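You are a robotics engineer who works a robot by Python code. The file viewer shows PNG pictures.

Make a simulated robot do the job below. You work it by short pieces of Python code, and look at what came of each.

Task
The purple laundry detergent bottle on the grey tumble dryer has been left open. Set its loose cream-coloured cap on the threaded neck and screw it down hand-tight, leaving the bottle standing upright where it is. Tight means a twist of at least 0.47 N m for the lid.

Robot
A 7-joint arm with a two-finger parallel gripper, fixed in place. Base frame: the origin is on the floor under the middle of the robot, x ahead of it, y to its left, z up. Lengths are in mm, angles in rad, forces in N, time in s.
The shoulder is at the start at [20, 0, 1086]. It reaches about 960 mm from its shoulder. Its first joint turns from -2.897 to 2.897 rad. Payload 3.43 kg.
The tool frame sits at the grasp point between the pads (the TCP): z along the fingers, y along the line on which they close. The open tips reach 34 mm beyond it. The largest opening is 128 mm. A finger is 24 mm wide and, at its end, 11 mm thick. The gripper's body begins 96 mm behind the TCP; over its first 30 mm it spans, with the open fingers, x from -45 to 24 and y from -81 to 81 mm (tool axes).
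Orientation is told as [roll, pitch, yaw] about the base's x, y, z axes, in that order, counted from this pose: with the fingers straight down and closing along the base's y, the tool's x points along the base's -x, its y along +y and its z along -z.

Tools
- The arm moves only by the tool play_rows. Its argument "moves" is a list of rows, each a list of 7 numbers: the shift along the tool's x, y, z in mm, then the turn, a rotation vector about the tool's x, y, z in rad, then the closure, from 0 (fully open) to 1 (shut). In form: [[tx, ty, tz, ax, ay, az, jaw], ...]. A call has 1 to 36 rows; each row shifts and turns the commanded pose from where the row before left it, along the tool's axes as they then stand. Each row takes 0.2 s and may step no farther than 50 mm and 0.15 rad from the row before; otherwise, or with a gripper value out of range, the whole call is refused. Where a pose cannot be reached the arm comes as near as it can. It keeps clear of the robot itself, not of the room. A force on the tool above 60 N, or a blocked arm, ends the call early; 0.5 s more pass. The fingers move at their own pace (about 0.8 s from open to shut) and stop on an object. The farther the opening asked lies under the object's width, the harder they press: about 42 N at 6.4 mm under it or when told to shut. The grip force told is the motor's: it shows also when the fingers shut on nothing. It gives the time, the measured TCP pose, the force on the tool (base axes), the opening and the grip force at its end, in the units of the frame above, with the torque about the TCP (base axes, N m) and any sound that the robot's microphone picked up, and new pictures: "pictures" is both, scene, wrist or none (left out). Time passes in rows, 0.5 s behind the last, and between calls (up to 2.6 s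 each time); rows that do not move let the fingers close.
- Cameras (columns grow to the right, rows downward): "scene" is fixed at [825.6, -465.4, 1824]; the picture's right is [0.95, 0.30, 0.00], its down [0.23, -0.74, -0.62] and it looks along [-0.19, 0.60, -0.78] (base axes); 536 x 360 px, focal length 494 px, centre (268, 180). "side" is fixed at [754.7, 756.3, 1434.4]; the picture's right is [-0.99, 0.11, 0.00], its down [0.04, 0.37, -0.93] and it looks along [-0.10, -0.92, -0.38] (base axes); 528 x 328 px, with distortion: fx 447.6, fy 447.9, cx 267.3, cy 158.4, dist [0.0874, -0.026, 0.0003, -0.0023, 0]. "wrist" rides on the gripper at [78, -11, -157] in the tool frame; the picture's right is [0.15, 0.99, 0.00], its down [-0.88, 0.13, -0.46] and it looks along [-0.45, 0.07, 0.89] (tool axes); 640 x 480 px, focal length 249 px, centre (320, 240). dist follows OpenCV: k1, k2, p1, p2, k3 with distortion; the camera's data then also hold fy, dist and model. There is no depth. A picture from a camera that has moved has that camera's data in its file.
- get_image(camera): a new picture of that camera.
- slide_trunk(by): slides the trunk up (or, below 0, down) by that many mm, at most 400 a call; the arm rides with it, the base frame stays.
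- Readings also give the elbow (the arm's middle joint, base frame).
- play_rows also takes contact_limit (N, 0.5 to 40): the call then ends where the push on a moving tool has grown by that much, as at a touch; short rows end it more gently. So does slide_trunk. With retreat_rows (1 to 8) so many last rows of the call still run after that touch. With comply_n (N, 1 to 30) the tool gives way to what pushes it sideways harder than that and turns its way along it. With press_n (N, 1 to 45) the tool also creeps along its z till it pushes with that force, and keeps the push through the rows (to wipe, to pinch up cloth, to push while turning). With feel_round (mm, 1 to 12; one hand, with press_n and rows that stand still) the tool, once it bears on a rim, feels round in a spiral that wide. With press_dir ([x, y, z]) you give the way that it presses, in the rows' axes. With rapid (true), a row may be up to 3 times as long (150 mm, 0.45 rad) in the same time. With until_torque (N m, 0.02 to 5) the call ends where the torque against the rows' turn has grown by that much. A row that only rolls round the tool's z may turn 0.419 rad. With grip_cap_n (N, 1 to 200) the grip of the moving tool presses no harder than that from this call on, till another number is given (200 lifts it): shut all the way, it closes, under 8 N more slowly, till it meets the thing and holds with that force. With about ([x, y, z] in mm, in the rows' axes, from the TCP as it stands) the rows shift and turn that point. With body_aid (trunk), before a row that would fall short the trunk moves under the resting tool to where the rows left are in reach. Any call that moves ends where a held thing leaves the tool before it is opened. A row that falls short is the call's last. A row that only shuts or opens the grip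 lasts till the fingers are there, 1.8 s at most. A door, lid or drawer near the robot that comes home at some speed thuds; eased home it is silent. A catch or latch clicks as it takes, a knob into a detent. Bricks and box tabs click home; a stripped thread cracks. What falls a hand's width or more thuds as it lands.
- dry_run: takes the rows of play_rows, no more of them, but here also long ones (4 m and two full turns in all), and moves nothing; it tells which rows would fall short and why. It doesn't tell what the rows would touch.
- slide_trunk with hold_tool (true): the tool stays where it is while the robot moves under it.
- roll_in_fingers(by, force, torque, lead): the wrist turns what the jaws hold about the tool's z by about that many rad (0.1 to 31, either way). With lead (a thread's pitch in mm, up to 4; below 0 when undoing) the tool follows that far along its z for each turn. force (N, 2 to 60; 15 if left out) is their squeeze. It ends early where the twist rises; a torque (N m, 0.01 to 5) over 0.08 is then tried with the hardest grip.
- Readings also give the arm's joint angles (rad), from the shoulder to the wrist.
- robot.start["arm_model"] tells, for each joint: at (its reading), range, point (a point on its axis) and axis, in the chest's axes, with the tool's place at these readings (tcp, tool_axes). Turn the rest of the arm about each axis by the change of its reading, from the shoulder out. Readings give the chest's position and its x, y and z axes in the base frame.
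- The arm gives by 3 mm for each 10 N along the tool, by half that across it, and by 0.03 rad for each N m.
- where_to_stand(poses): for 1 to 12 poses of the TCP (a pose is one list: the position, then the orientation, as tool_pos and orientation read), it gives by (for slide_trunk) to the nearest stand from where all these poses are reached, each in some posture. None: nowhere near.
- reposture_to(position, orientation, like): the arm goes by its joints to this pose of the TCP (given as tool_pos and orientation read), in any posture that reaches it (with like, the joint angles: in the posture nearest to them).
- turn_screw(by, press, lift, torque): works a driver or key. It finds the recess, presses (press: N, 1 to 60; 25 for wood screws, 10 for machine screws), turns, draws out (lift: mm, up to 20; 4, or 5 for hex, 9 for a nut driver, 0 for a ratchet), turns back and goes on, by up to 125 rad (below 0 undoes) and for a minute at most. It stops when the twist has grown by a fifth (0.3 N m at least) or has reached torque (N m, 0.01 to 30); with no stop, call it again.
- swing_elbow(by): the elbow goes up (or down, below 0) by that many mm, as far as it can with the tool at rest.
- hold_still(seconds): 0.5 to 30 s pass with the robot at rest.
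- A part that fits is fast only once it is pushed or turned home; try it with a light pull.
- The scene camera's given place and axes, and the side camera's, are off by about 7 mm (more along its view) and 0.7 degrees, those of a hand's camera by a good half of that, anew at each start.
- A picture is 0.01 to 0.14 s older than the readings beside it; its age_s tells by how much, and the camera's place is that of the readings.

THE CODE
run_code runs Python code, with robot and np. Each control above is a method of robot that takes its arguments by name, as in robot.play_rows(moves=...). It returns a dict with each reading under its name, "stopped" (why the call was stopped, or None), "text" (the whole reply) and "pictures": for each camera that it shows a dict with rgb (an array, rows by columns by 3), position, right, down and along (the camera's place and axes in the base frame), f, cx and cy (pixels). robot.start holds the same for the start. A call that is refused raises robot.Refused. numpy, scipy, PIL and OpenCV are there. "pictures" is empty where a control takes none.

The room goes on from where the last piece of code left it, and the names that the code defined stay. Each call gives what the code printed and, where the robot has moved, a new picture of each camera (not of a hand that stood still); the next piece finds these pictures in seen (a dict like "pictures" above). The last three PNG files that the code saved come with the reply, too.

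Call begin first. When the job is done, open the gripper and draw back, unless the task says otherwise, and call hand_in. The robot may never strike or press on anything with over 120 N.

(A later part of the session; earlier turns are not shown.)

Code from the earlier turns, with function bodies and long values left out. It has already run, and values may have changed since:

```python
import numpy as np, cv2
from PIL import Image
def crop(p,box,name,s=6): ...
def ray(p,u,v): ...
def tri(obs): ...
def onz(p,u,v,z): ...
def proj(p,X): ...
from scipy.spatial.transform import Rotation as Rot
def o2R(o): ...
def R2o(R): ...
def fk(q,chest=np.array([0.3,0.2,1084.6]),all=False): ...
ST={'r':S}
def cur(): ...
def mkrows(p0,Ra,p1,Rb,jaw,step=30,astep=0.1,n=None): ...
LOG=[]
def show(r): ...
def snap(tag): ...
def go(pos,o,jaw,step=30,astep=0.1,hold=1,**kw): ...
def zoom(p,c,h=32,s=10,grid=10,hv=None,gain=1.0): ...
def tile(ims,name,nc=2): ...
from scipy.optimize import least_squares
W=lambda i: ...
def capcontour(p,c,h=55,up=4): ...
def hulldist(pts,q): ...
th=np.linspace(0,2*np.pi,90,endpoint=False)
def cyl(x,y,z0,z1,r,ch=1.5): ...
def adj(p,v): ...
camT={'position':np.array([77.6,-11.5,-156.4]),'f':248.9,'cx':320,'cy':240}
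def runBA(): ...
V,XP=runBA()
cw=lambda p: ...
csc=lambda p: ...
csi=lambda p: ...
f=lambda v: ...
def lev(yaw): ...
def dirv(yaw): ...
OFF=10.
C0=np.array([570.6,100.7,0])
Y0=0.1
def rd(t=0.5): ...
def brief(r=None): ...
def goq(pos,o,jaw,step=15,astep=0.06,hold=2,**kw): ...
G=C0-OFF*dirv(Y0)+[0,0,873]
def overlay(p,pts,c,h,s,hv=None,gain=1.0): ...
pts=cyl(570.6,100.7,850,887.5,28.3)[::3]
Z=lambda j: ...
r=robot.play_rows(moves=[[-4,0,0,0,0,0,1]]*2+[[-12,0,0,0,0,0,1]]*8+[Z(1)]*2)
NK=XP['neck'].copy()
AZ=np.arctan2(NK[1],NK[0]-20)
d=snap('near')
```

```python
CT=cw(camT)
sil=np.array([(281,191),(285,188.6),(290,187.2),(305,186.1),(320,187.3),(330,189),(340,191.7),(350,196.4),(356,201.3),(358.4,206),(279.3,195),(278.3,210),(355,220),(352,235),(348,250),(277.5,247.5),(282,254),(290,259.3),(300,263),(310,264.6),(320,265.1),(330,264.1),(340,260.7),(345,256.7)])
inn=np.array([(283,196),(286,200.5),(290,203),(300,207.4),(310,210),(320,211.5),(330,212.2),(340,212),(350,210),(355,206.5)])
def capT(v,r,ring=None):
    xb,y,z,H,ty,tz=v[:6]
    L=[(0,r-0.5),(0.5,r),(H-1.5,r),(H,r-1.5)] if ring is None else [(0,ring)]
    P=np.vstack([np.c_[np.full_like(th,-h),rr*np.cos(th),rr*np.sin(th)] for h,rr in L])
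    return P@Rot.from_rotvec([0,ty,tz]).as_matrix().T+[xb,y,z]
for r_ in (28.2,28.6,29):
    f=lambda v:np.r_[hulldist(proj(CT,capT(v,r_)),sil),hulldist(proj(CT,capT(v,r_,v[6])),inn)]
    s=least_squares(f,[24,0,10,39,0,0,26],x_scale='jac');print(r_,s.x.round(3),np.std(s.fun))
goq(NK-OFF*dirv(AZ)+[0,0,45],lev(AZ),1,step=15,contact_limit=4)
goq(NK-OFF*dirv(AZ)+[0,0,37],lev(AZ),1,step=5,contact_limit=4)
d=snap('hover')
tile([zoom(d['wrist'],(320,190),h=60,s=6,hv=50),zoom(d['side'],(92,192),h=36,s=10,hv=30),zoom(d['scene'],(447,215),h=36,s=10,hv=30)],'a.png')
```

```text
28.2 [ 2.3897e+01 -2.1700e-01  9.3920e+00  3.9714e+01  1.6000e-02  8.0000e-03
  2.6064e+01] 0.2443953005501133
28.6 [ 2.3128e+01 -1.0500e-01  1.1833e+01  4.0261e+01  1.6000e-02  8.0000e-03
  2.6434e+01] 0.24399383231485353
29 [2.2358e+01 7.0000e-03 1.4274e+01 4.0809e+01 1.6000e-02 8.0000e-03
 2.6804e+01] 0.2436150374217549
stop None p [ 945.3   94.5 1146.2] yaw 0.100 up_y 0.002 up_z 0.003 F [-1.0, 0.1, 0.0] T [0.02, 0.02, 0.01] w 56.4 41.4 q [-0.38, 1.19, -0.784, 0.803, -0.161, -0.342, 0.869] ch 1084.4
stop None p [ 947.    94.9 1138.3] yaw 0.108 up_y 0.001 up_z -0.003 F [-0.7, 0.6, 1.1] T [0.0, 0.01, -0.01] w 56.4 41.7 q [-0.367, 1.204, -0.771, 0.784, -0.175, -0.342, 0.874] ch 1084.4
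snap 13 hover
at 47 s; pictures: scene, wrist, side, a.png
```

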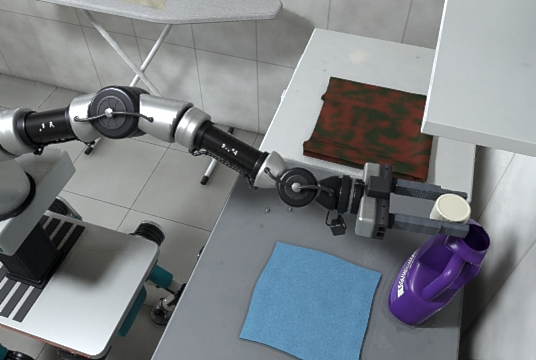

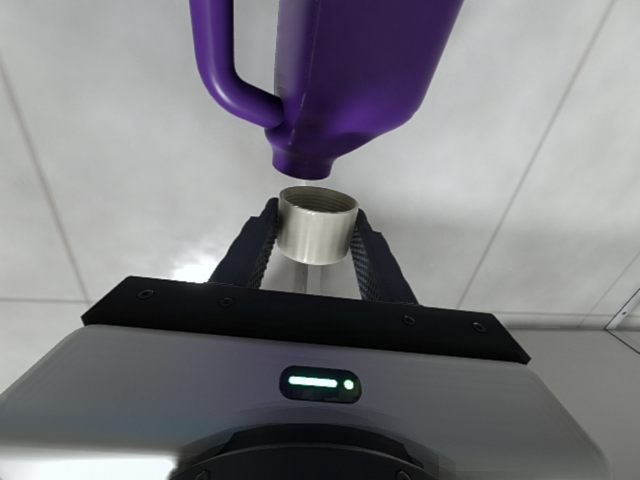

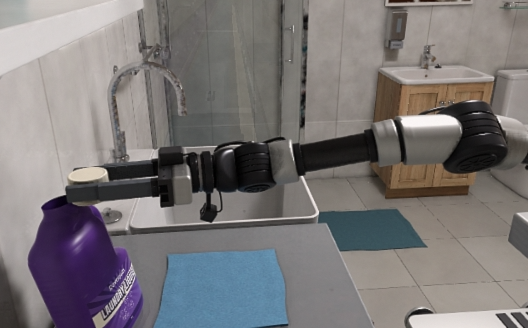

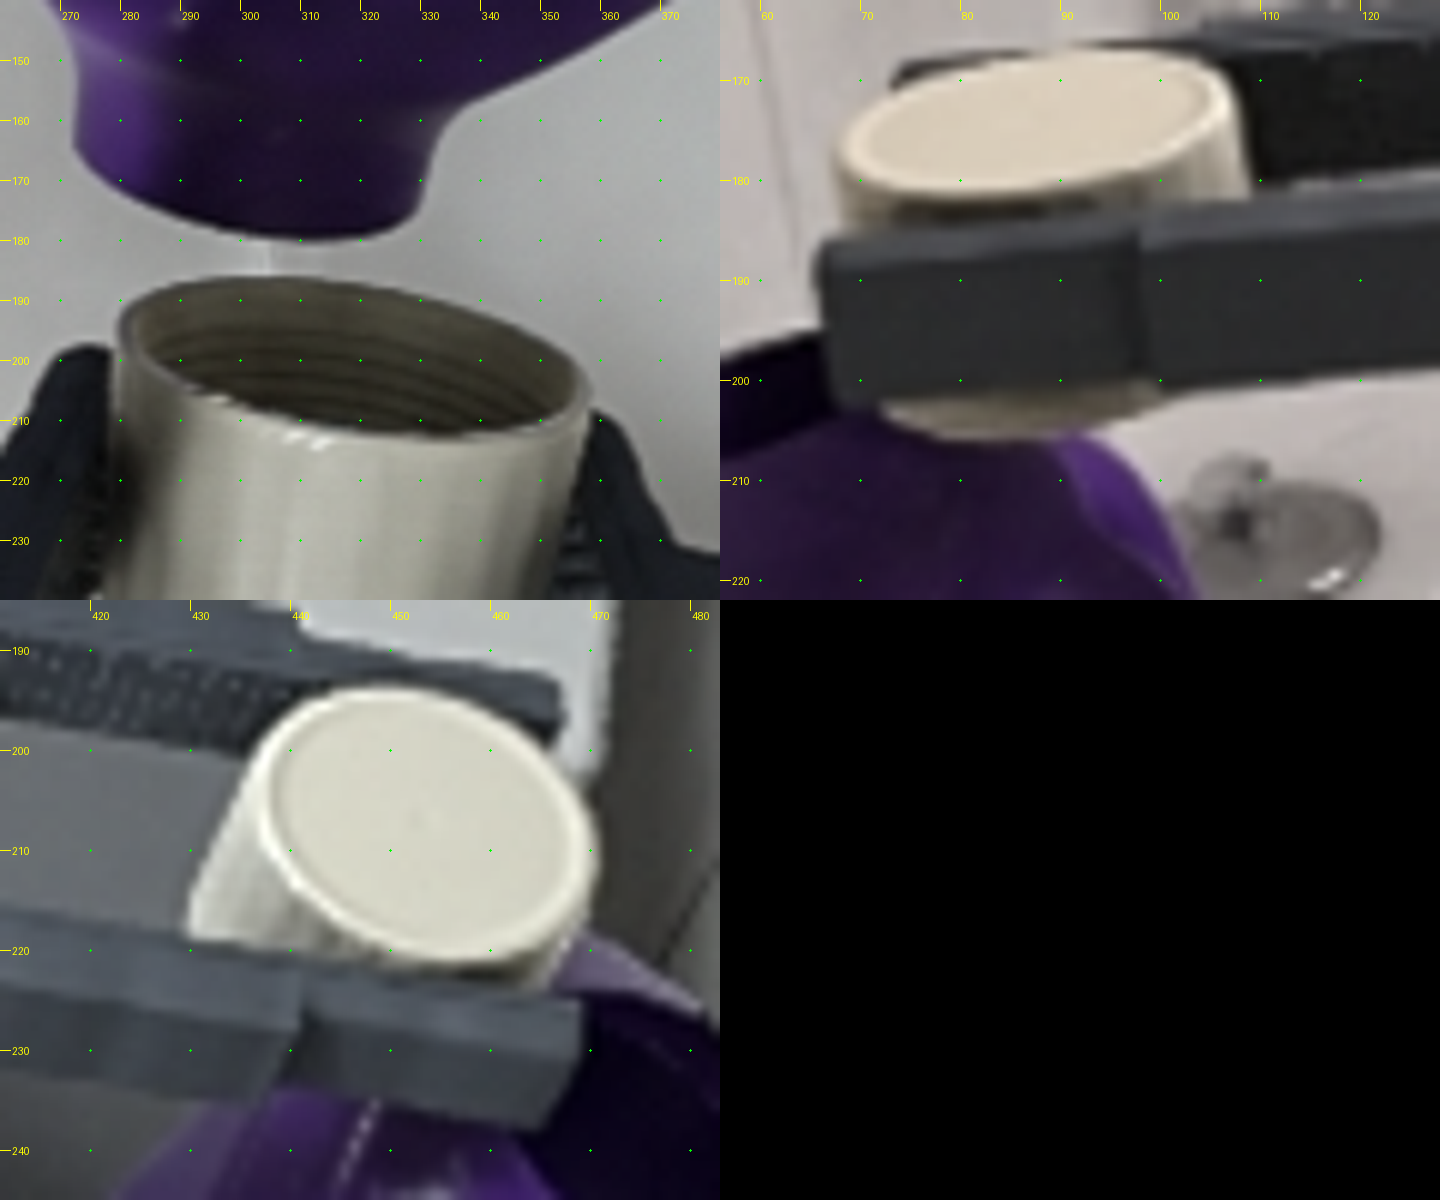

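```python
r=rd(3);print(r['text'])
d=snap('lean')
tile([zoom(d['side'],(90,245),h=80,s=4,hv=80,grid=20,gain=1.4),zoom(d['scene'],(440,255),h=80,s=4,hv=80,grid=20,gain=1.4),zoom(LOG[12]['side'],(90,245),h=80,s=4,hv=80,grid=20,gain=1.4),zoom(LOG[12]['scene'],(440,255),h=80,s=4,hv=80,grid=20,gain=1.4)],'a.png')
Image.fromarray(zoom(d['wrist'],(315,175),h=60,s=9,hv=50,gain=1.3)).save('b.png')
print(tri([(csc(d['scene']),476,236),(csi(d['side']),59,202)]))
```

```text
time_s: 49.8
tool_pos: [946.6, 94.9, 1138.4]
orientation: [0.212, -1.57, -0.109]
ft_force: [-1.1, 0.6, 0.1]
mean force: [-1.14, -0.05, 0.1]
torque: [-0.01, 0.0, 0.01]
gripper_width: 56.4
finger_force: 41.0
joint angles: [-0.368, 1.203, -0.771, 0.787, -0.175, -0.344, 0.874]
elbow: [350.6, 101.8, 1192.9]
trunk travel left (down, up): [-150.0, 174.0]
chest position: [0.2, 0.2, 1084.4]
chest axes: [[1.0, 0.0, 0.0001], [0.0, 1.0, 0.0], [-0.0001, 0.0, 1.0]]
snap 14 lean
(array([1009.8,   86. , 1104.1]), [np.float64(0.5), np.float64(0.5)])
at 50 s; pictures: scene, wrist, side, a.png, b.png
```

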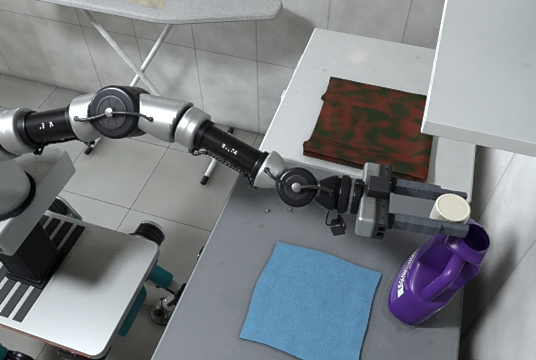

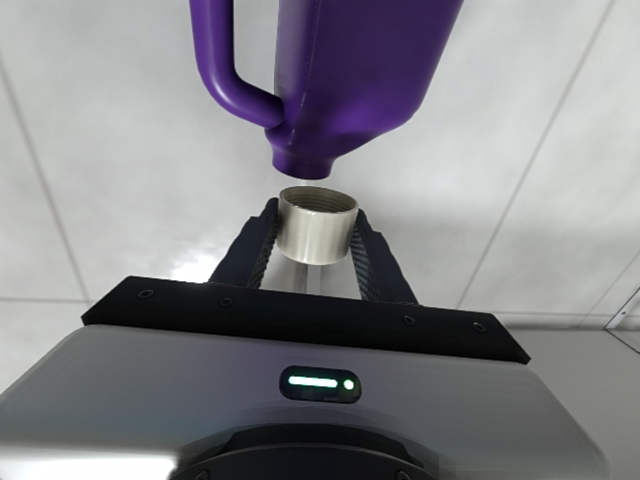

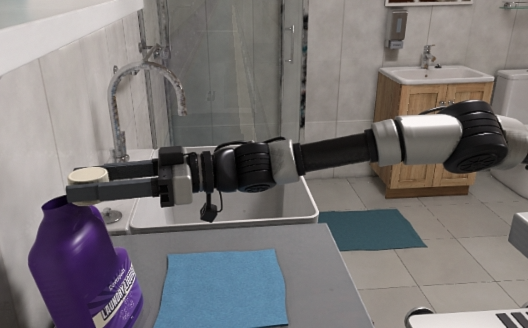

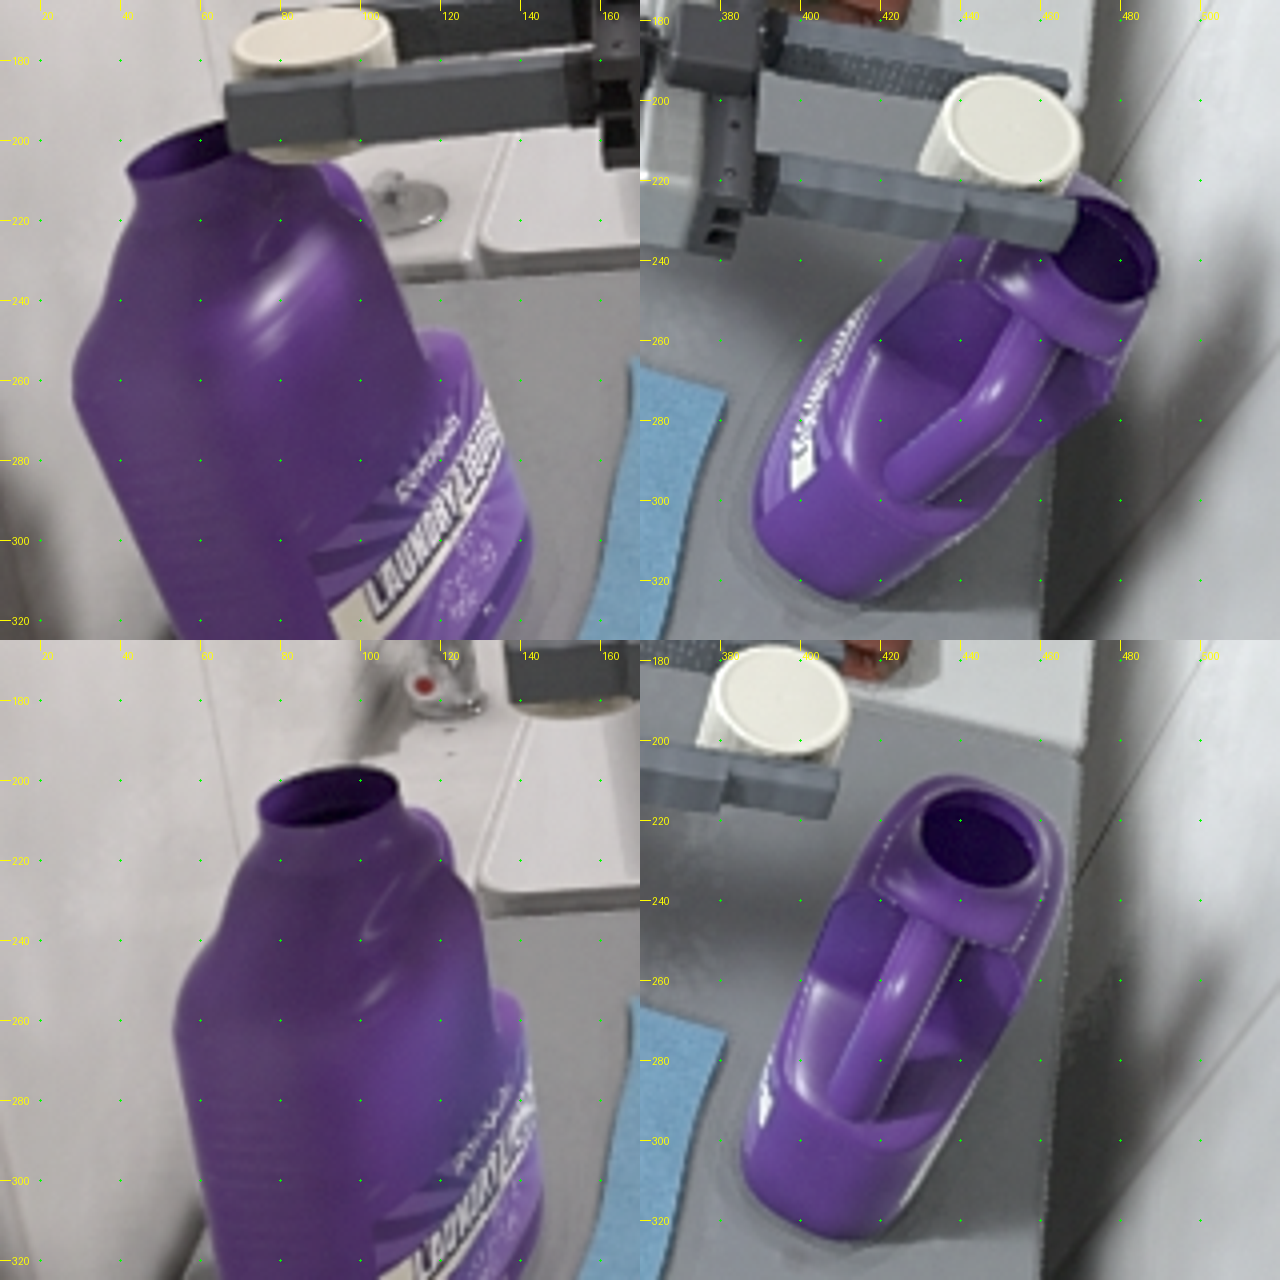

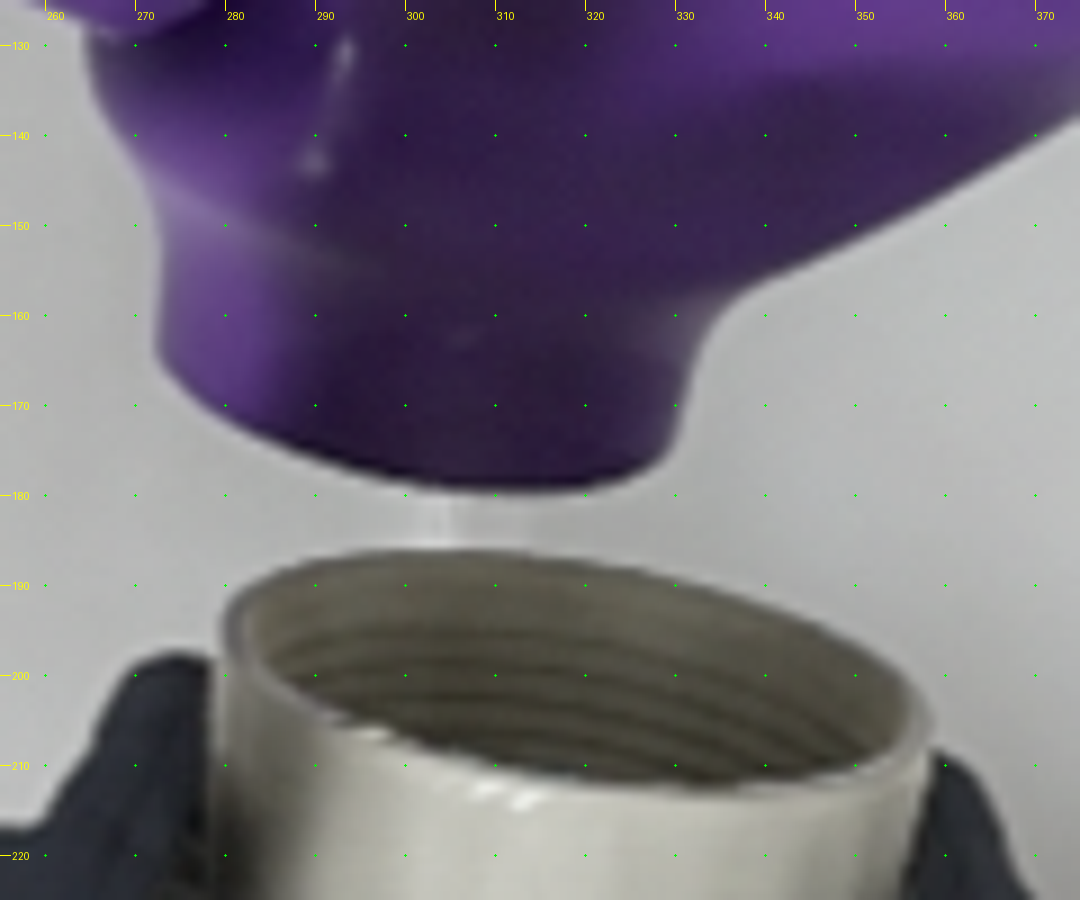

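```python
def shift(dv,jaw,n,hold=2,**kw):
    p,R=cur();t=R.T@np.array(dv,float)/n
    r=robot.play_rows(moves=[[float(t[0]),float(t[1]),float(t[2]),0,0,0,jaw]]*n+[Z(jaw)]*hold,**kw);brief(r);return r
u=np.array([-52.4,9.2,0]);u/=np.linalg.norm(u)
shift(u*24,1,12);print(rd(1.5)['mean force'])
d=snap('back1')
```

```text
stop None p [ 924.5   98.7 1140.3] yaw 0.107 up_y 0.001 up_z -0.004 F [-2.0, -0.6, 0.0] T [-0.04, 0.01, 0.01] w 56.4 41.1 q [-0.461, 1.147, -0.838, 0.977, -0.133, -0.433, 0.866] ch 1086.8
[-1.5, 0.21, 0.26]
snap 15 back1
at 54 s; pictures: scene, wrist, side
```

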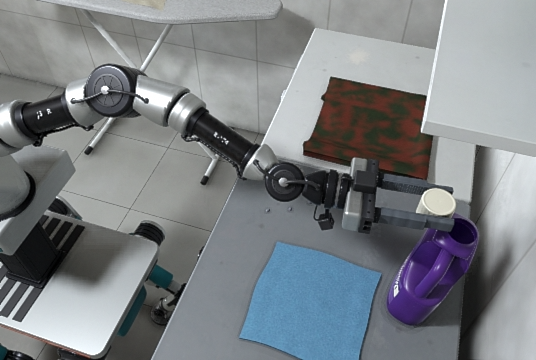

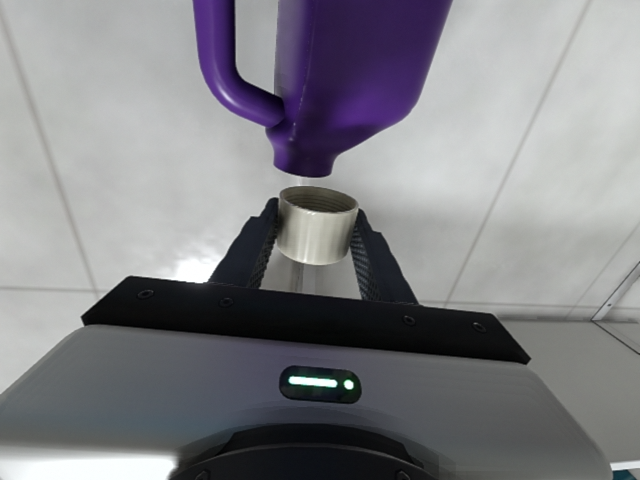

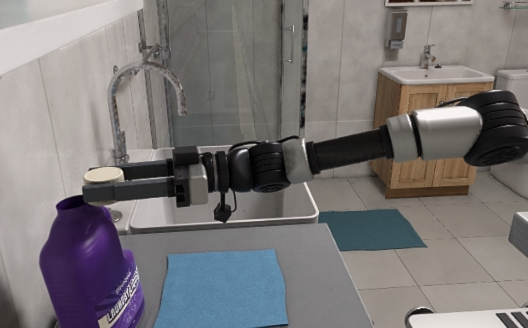

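```python
shift(u*18,1,12);print(rd(1.5)['mean force']);snap('back2')
shift(u*30,1,24);print(rd(2)['mean force']);d=snap('back3')
tile([zoom(d['side'],(90,245),h=80,s=4,hv=80,grid=20,gain=1.4),zoom(d['scene'],(440,255),h=80,s=4,hv=80,grid=20,gain=1.4),zoom(LOG[12]['side'],(90,245),h=80,s=4,hv=80,grid=20,gain=1.4),zoom(LOG[12]['scene'],(440,255),h=80,s=4,hv=80,grid=20,gain=1.4)],'a.png')
```

```text
stop None p [ 907.7  102.  1138.7] yaw 0.104 up_y 0.001 up_z -0.004 F [-1.8, -0.6, -0.2] T [0.02, 0.05, 0.02] w 56.4 41.3 q [-0.515, 1.105, -0.852, 1.094, -0.108, -0.485, 0.836] ch 1086.8
[-1.49, 0.18, -0.18]
snap 16 back2
stop None p [ 876.9  105.8 1139.3] yaw 0.108 up_y 0.001 up_z -0.003 F [0.1, 0.3, 0.5] T [0.02, 0.01, 0.05] w 56.4 40.9 q [-0.597, 1.04, -0.874, 1.267, -0.079, -0.56, 0.792] ch 1086.8
[0.02, -0.05, -0.03]
snap 17 back3
at 66 s; pictures: scene, wrist, side, a.png
```

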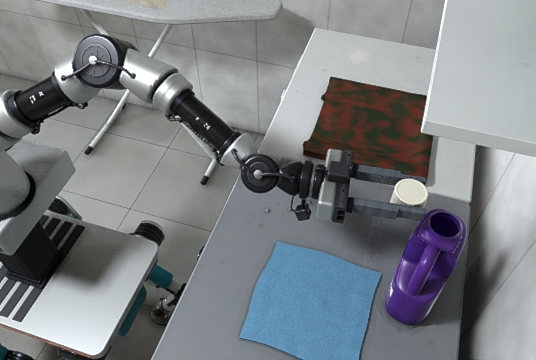

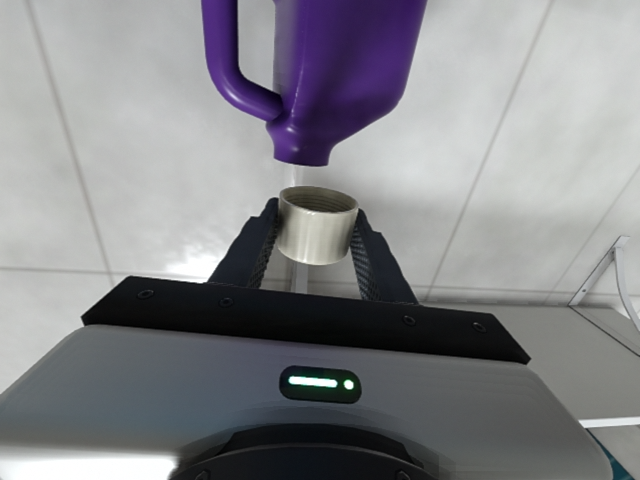

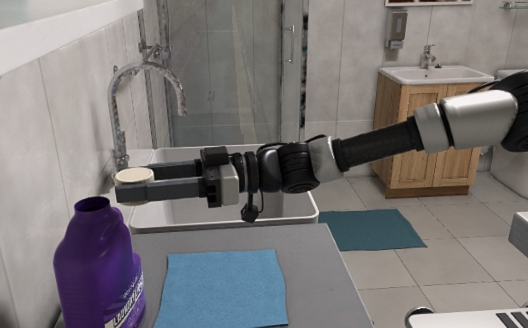

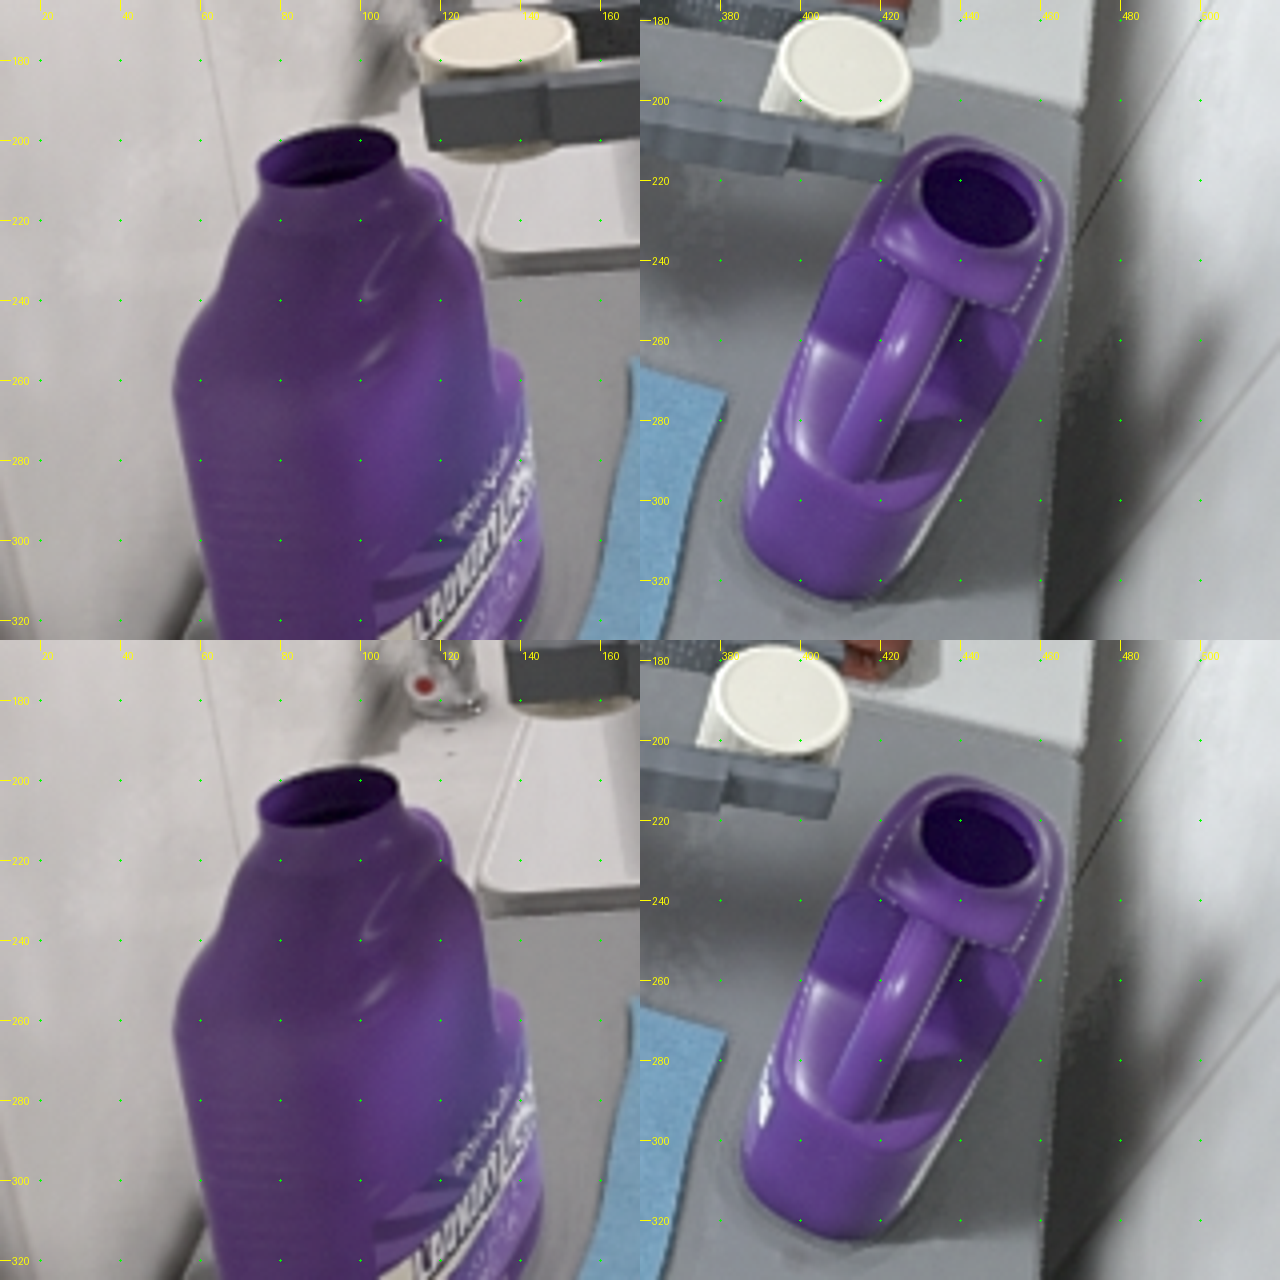

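```python
def bottle_shift(d,ref=12):
    # shift in px of the bottle's upper body in the side picture, and of its outline in the scene picture
    out=[]
    for c,(x0,y0,x1,y1) in (('side',(45,222,150,300)),('scene',(380,255,470,330))):
        g=lambda p:(lambda a:cv2.GaussianBlur(((a[...,2]+a[...,0])/2-a[...,1])/(a.sum(2)+30),(0,0),1))(p['rgb'].astype(np.float32))[y0:y1,x0:x1].astype(np.float32)
        M=np.eye(2,3,dtype=np.float32)
        try:
            cc,M=cv2.findTransformECC(g(LOG[ref][c]),g(d[c]),M,cv2.MOTION_TRANSLATION);out.append((c,M[:,2].round(2).tolist(),round(cc,3)))
        except Exception as e: out.append((c,'fail'))
    return out
print(bottle_shift(LOG[17]),bottle_shift(LOG[16]))
goq(NK-85*dirv(AZ)+[0,0,95],lev(AZ),1,step=15)
goq(NK-58*dirv(AZ)+[0,0,95],lev(AZ),1,step=3);print(rd(1)['mean force'],bottle_shift(snap('h1')))
```

```text
[('side', [-0.019999999552965164, -0.07000000029802322], 0.999), ('scene', [0.14000000059604645, 0.07000000029802322], 1.0)] [('side', [-4.739999771118164, -1.7400000095367432], 0.979), ('scene', [2.859999895095825, 1.0700000524520874], 0.977)]
stop None p [ 875.5   85.8 1195.9] yaw 0.096 up_y 0.000 up_z -0.004 F [0.6, -0.4, 1.0] T [-0.02, 0.01, -0.02] w 56.4 41.3 q [-0.559, 0.932, -0.852, 1.25, -0.234, -0.496, 0.859] ch 1086.0
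stop None p [ 897.9   90.2 1198.8] yaw 0.099 up_y -0.000 up_z -0.004 F [0.6, 0.3, 0.4] T [0.04, 0.05, -0.02] w 56.4 41.3 q [-0.497, 0.981, -0.813, 1.112, -0.257, -0.428, 0.887] ch 1086.0
snap 18 h1
[-0.11, 0.29, -0.03] [('side', [-0.10000000149011612, 0.3499999940395355], 0.988), ('scene', [0.15000000596046448, 0.03999999910593033], 1.0)]
at 71 s; pictures: scene, wrist, side
```

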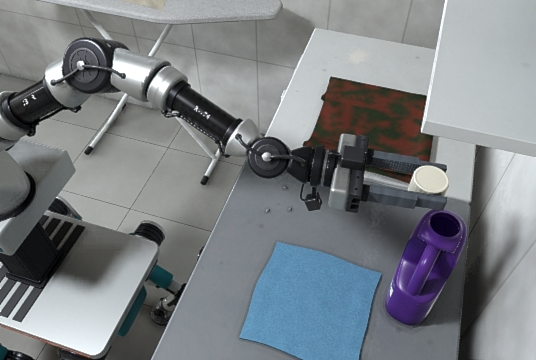

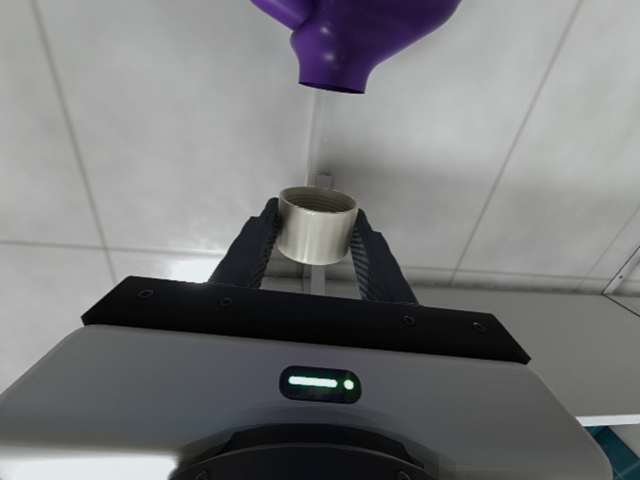

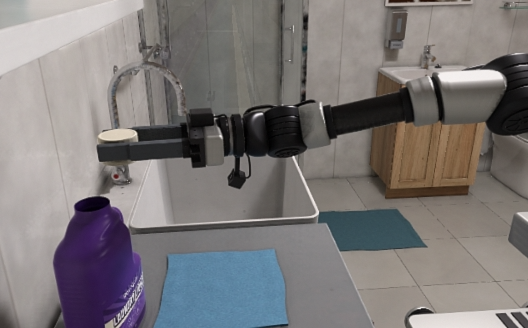

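```python
for back in (44,OFF):
    goq(NK-back*dirv(AZ)+[0,0,95],lev(AZ),1,step=4);F=rd(1)['mean force'];d=snap('h');b=bottle_shift(d);print(F,b)
    if abs(b[1][1][0])>0.8: break
tile([zoom(d['wrist'],(335,65),h=60,s=6,hv=50),zoom(d['side'],(88,170),h=60,s=6,hv=50),zoom(d['scene'],(452,210),h=60,s=6,hv=50)],'a.png')
```

```text
stop None p [ 912.6   89.4 1197. ] yaw 0.106 up_y 0.001 up_z 0.005 F [-0.2, 0.4, 0.4] T [0.04, 0.03, -0.01] w 56.4 40.9 q [-0.45, 1.023, -0.787, 1.019, -0.271, -0.407, 0.904] ch 1086.0
snap 19 h
[-0.08, -0.12, 0.08] [('side', [-0.09000000357627869, 0.25], 0.991), ('scene', [0.10000000149011612, 0.07999999821186066], 1.0)]
stop None p [ 947.2   96.9 1196.8] yaw 0.098 up_y 0.001 up_z 0.006 F [0.2, -0.5, 0.0] T [0.04, 0.05, 0.0] w 56.4 41.4 q [-0.333, 1.131, -0.7, 0.719, -0.349, -0.248, 0.965] ch 1086.0
snap 20 h
[-0.33, -0.06, -0.01] [('side', [0.15000000596046448, 0.07999999821186066], 0.995), ('scene', [0.15000000596046448, 0.09000000357627869], 1.0)]
at 76 s; pictures: scene, wrist, side, a.png
```

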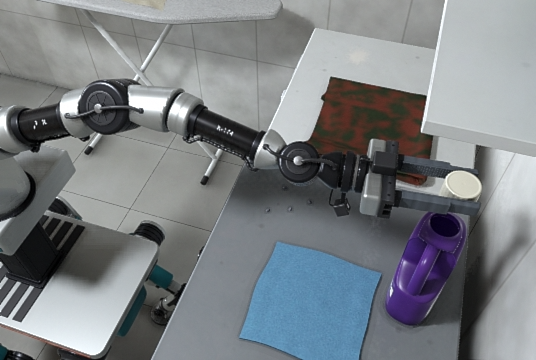

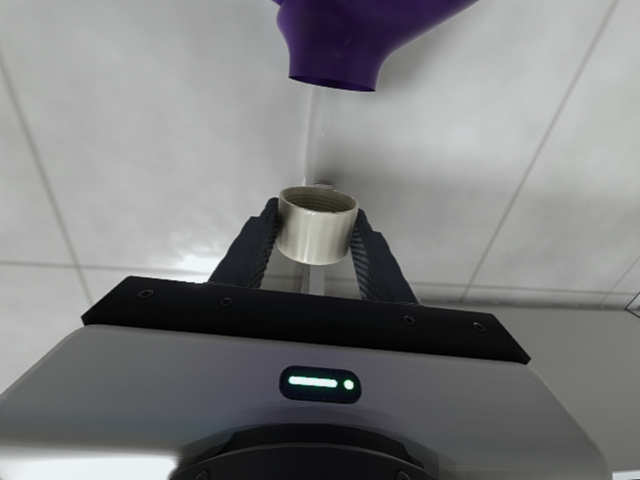

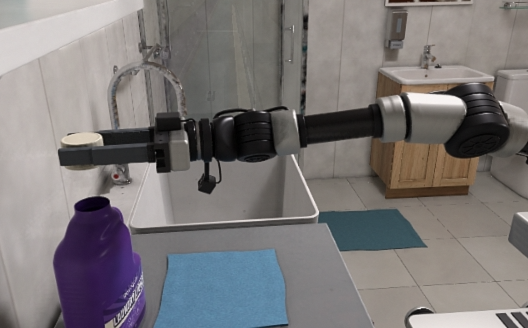

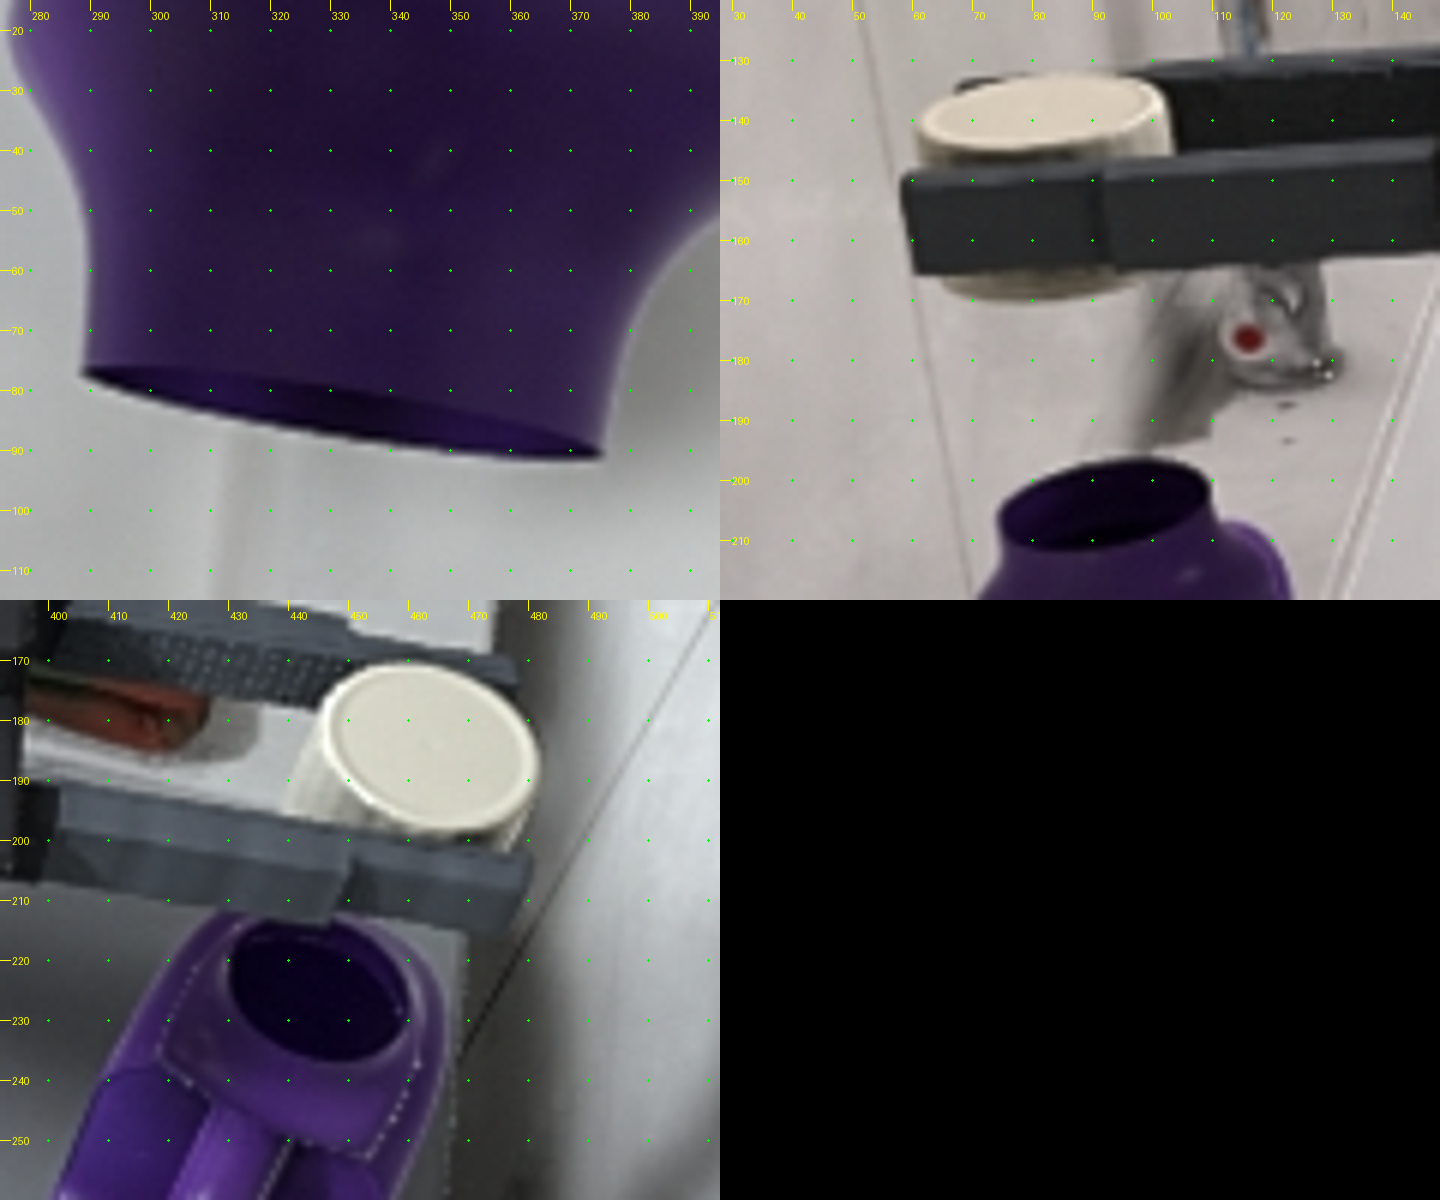

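```python
from scipy.ndimage import map_coordinates
def lum(p): return p['rgb'].astype(float).mean(2)
def circ(c,r,t=th): return np.c_[c[0]+r*np.cos(t),c[1]+r*np.sin(t),np.full_like(t,c[2])]
def edges(p,c,r,sign,rng=2.5,minG=12,n=120):
    t=np.linspace(0,2*np.pi,n,endpoint=False);U=proj(p,circ(c,r,t));T=np.roll(U,-1,0)-np.roll(U,1,0);Nn=np.c_[T[:,1],-T[:,0]];Nn/=np.linalg.norm(Nn,axis=1)[:,None]
    Nn*=np.sign(((U-U.mean(0))*Nn).sum(1).mean())
    L=lum(p);ss=np.arange(-rng-1,rng+1.01,0.1);out=[]
    for u_,n_ in zip(U,Nn):
        q=u_+ss[:,None]*n_-0.5;v=map_coordinates(L,[q[:,1],q[:,0]],order=3,prefilter=True) if False else map_coordinates(Ls(p),[q[:,1],q[:,0]],order=3,prefilter=False)
        g=sign*(v[12:]-v[:-12]);k=np.argmax(g)
        if g[k]>minG and 2<k<len(g)-3: out.append(u_+ss[k+6]*n_)
    return np.array(out)
from scipy.ndimage import spline_filter
def Ls(p):
    key=id(p['rgb'])
    if key not in _LS:_LS[key]=(spline_filter(lum(p)),p['rgb'])
    return _LS[key][0]
_LS={}
tf=np.linspace(0,2*np.pi,240,endpoint=False)
def fitcirc(ps,c,r,sign,minG=25,fixr=False,rng=2.5,it=3):
    v=np.r_[c,r].astype(float)
    for k in range(it):
        E=[edges(p,v[:3],v[3],sign,rng if k==0 else 1.5,minG) for p in ps]
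        f=lambda x:np.concatenate([hulldist(proj(p,circ(x[:3],r if fixr else x[3],tf)),e) for p,e in zip(ps,E)]+[[(x[3]-r)*1e-3]])
        s=least_squares(f,v,loss='cauchy',f_scale=0.2);v=s.x
    return v,E,np.median(abs(s.fun))
d=LOG[20];ps=[csc(d['scene']),csi(d['side'])]
vc,Ec,e=fitcirc(ps,[957,97,1212],27.5,-1);print('captop',vc.round(2),e,'tcp',d['pose'][0])
d18=LOG[18];pn=[csc(LOG[17]['scene']),csi(d['side'])]
vn,En,e=fitcirc(pn,NK,25,1,minG=10);print('neck',vn.round(2),e)
def ov2(p,E,v,c,h,s,hv):
    z=overlay(p,circ(v[:3],v[3]),c,h,s,hv)
    for u_ in E: cv2.circle(z,tuple(int(round(t)) for t in (u_-np.array([int(c[0]-h),int(c[1]-hv)]))*s),1,(0,255,255))
    return z
tile([ov2(ps[0],Ec[0],vc,(463,185),26,12,20),ov2(ps[1],Ec[1],vc,(82,140),26,12,20),ov2(pn[0],En[0],vn,(444,224),26,12,20),ov2(pn[1],En[1],vn,(92,204),26,12,20)],'a.png')
for i in (12,17,18,19,20):
    p,R=LOG[i]['pose']
    for rr in (25.2,):
        v,E,e=fitcirc([cw(W(i))],NK,rr,1,minG=40,fixr=True,rng=4);w=W(i)
        # neck in tool frame through the camera's own pose
        pc=cw(w);xc=np.array([pc['right'],pc['down'],pc['along']])@(v[:3]-pc['position']);xt=CT['position']+np.c_[CT['right'],CT['down'],CT['along']]@xc
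        print(i,v.round(1),len(E[0]),round(e,2),'in tool',xt.round(1))
```

```text
captop [ 956.34   97.3  1212.3    27.98] 0.17545136656642057 tcp [ 947.2   96.8 1197.1]
neck [ 957.96   95.8  1102.05   25.81] 0.09935434034568402
12 [ 952.9   94.2 1102.6   25.2] 58 0.08 in tool [ 59.2   1.1 104.4]
17 [ 955.8   95.  1102.2   25.2] 63 0.09 in tool [ 36.3 -18.5  77.5]
18 [ 955.    94.1 1103.7   25.2] 87 0.11 in tool [95.1 -0.1 57.6]
19 [ 548.8   32.6 1132.    25.2] 86 0.11 in tool [  62.7  -17.  -367. ]
Traceback (most recent call last):
  File "code25", line 40, in <module>
    v,E,e=fitcirc([cw(W(i))],NK,rr,1,minG=40,fixr=True,rng=4);w=W(i)
          ~~~~~~~^^^^^^^^^^^^^^^^^^^^^^^^^^^^^^^^^^^^^^^^^^^^
  File "code25", line 26, in fitcirc
    s=least_squares(f,v,loss='cauchy',f_scale=0.2);v=s.x
  File "code25", line 25, in <lambda>
    f=lambda x:np.concatenate([hulldist(proj(p,circ(x[:3],r if fixr else x[3],tf)),e) for p,e in zip(ps,E)]+[[(x[3]-r)*1e-3]])
                               ~~~~~~~~^^^^^^^^^^^^^^^^^^^^^^^^^^^^^^^^^^^^^^^^^^^^^^
  File "code11", line 13, in hulldist
    E=ConvexHull(pts).equations;return (q@E[:,:2].T+E[:,2]).max(1)
                                        ~^~~~~~~~~~
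ValueError: matmul: Input operand 1 has a mismatch in its core dimension 0, with gufunc signature (n?,k),(k,m?)->(n?,m?) (size 2 is different from 0)
at 76 s; pictures: a.png
```

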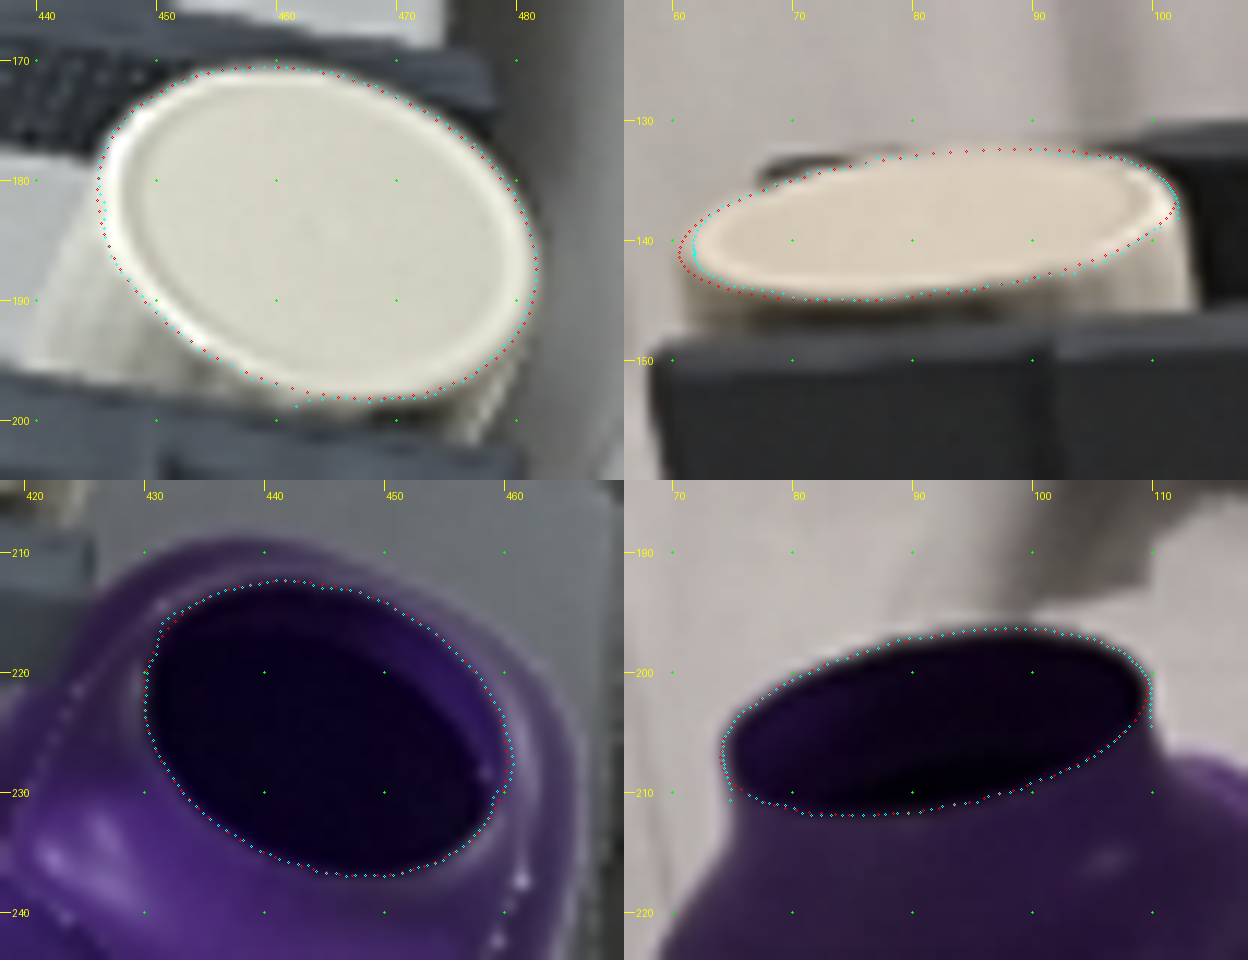

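```python
NK=np.array([958.0,95.8,1102.05])
def neck_in_tool(p,guess=None,r=25.7):
    # fit the rim's outline in the wrist picture; returns its centre in tool axes (hand assumed level)
    pc=cw(p);a=p['rgb'].astype(float)
    g=NK if guess is None else guess
    v=np.array(g,float)
    for k in range(3):
        E=edges(pc,v,r,1,4 if k==0 else 1.5,40)
        # keep points whose outer side is wall
        U=proj(pc,circ(v,r));c=U.mean(0)
        keep=[a[int(e[1]+2.5),int(e[0]+np.sign(e[0]-c[0])*1.0)][1]>80 and a[int(e[1]-1.5),int(e[0]-np.sign(e[0]-c[0])*1.0)][1]<70 for e in E]
        E=E[np.array(keep)]
        f=lambda x:np.r_[hulldist(proj(pc,circ(x,r,tf)),E),(x-g)*0.01]
        v=least_squares(f,v,loss='soft_l1',f_scale=0.2).x
    xc=np.array([pc['right'],pc['down'],pc['along']])@(v-pc['position']);xt=CT['position']+np.c_[CT['right'],CT['down'],CT['along']]@xc
    return v.round(1),xt.round(1),len(E)
for i in (12,17,18,19,20):
    try: print(i,neck_in_tool(W(i)))
    except Exception as e: print(i,e)
def captop(d):
    p,R=d['pose'];g=p+R@[-15.5,0,9.5]
    v,E,e=fitcirc([csc(d['scene']),csi(d['side'])],g,27.9,-1,fixr=True,rng=2);return v[:3].round(2),(v[:3]-p).round(1)
print(captop(LOG[20]))
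shift([1.5,-1.5,0],1,2)
shift([0,0,-22],1,11,contact_limit=2);print(rd(1)['mean force'])
d=snap('h2');print(bottle_shift(d),captop(d),neck_in_tool(d['wrist']))
```

```text
12 (array([ 956.9,   94.7, 1102.8]), array([ 58.9,   1.2, 108.4]), 48)
17 (array([ 959.7,   95.2, 1102.8]), array([ 35.6, -18.7,  81.3]), 56)
18 (array([ 960.6,   94.9, 1103.2]), array([95.5,  0.2, 63.2]), 74)
19 arrays used as indices must be of integer (or boolean) type
20 (array([ 958.8,   94.2, 1103.9]), array([93.5, -1.8, 12. ]), 67)
(array([ 956.28,   97.31, 1212.32]), array([ 9.1,  0.5, 15.2]))
stop None p [ 948.6   94.4 1196.9] yaw 0.099 up_y 0.001 up_z 0.005 F [-0.2, 0.3, -0.3] T [-0.01, 0.01, -0.02] w 56.4 40.8 q [-0.323, 1.134, -0.689, 0.703, -0.363, -0.243, 0.97] ch 1086.0
stop None p [ 950.2   95.  1175.1] yaw 0.099 up_y 0.001 up_z 0.005 F [0.0, 0.3, -0.3] T [-0.05, 0.02, -0.03] w 56.4 41.6 q [-0.344, 1.168, -0.74, 0.73, -0.265, -0.281, 0.929] ch 1086.0
[0.08, -0.04, -0.22]
snap 21 h2
[('side', [0.0, 0.23000000417232513], 0.994), ('scene', [0.11999999731779099, 0.07999999821186066], 1.0)] (array([ 959.03,   94.97, 1190.02]), array([ 8.8, -0.1, 15. ])) (array([ 954.6,   95. , 1103.7]), array([71.4,  0.9,  5.1]), 46)
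at 81 s; pictures: scene, wrist, side
```

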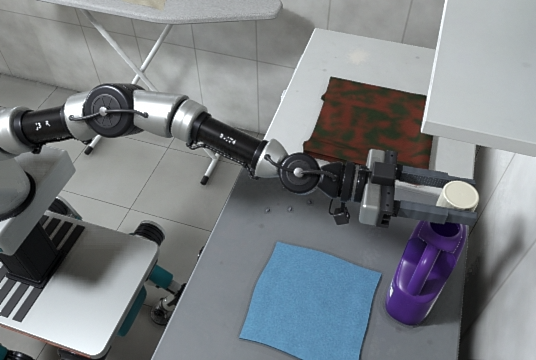

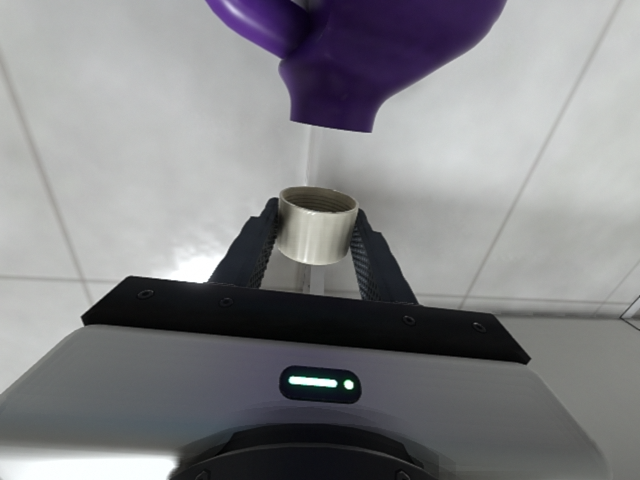

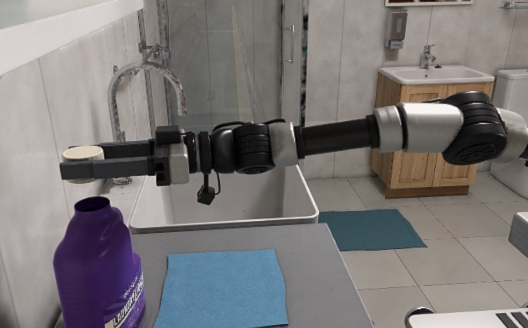

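```python
def state(tag):
    r=rd(1);d=snap(tag);p,R=cur()
    print(' meanF',r['mean force'],'T',r['torque'],'tcp',p.round(1),'capaxis',(p+R@[0,0,9.0]).round(1),bottle_shift(d))
    try: print(' captop',captop(d))
    except Exception as e: print(' captop fail')
    return d
shift([-0.8,0.7,-6],1,6,contact_limit=2);d=state('d1')
if ST['r']['stopped'] is None:
    r=shift([0,0,-14],1,14,contact_limit=2);print(r['text'][:300]);d=state('d2')
```

```text
stop None p [ 949.7   95.1 1167.8] yaw 0.099 up_y 0.001 up_z 0.006 F [-0.3, 0.0, -0.5] T [0.04, 0.01, 0.0] w 56.4 41.3 q [-0.354, 1.175, -0.756, 0.75, -0.234, -0.297, 0.913] ch 1086.0
snap 22 d1
 meanF [0.02, -0.19, -0.15] T [0.05, -0.05, -0.01] tcp [ 949.7   95.  1167.9] capaxis [ 958.7   95.9 1167.9] [('side', [-0.07999999821186066, 0.27000001072883606], 0.994), ('scene', [0.15000000596046448, 0.07999999821186066], 1.0)]
 captop (array([ 957.94,   95.32, 1183.54]), array([ 8.2,  0.3, 15.6]))
stop None p [ 948.8   93.9 1154.9] yaw 0.097 up_y 0.001 up_z 0.007 F [-0.4, -0.1, 0.1] T [0.02, 0.0, 0.01] w 56.4 40.8 q [-0.363, 1.192, -0.777, 0.764, -0.187, -0.318, 0.888] ch 1086.0
time_s: 87.3
tool_pos: [948.8, 93.9, 1154.9]
orientation: [2.95, -1.564, -2.853]
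ft_force: [-0.4, -0.1, 0.1]
mean force: [0.0, 0.45, -0.2]
torque: [0.02, 0.0, 0.01]
gripper_width: 56.4
finger_force: 40.8
joint angles: [-0.363, 1.192, -0.777, 0.764, -0.187, -0.318, 0.888]
elbow: [349.5, 97.6, 1190.5]
snap 23 d2
 meanF [0.13, 0.36, -0.09] T [-0.01, 0.01, -0.02] tcp [ 948.8   93.8 1154.8] capaxis [ 957.8   94.7 1154.9] [('side', [-0.18000000715255737, 0.27000001072883606], 0.992), ('scene', [0.10000000149011612, 0.07999999821186066], 1.0)]
 captop (array([ 957.88,   94.84, 1170.08]), array([ 9.1,  1. , 15.3]))
at 88 s; pictures: scene, wrist, side
```

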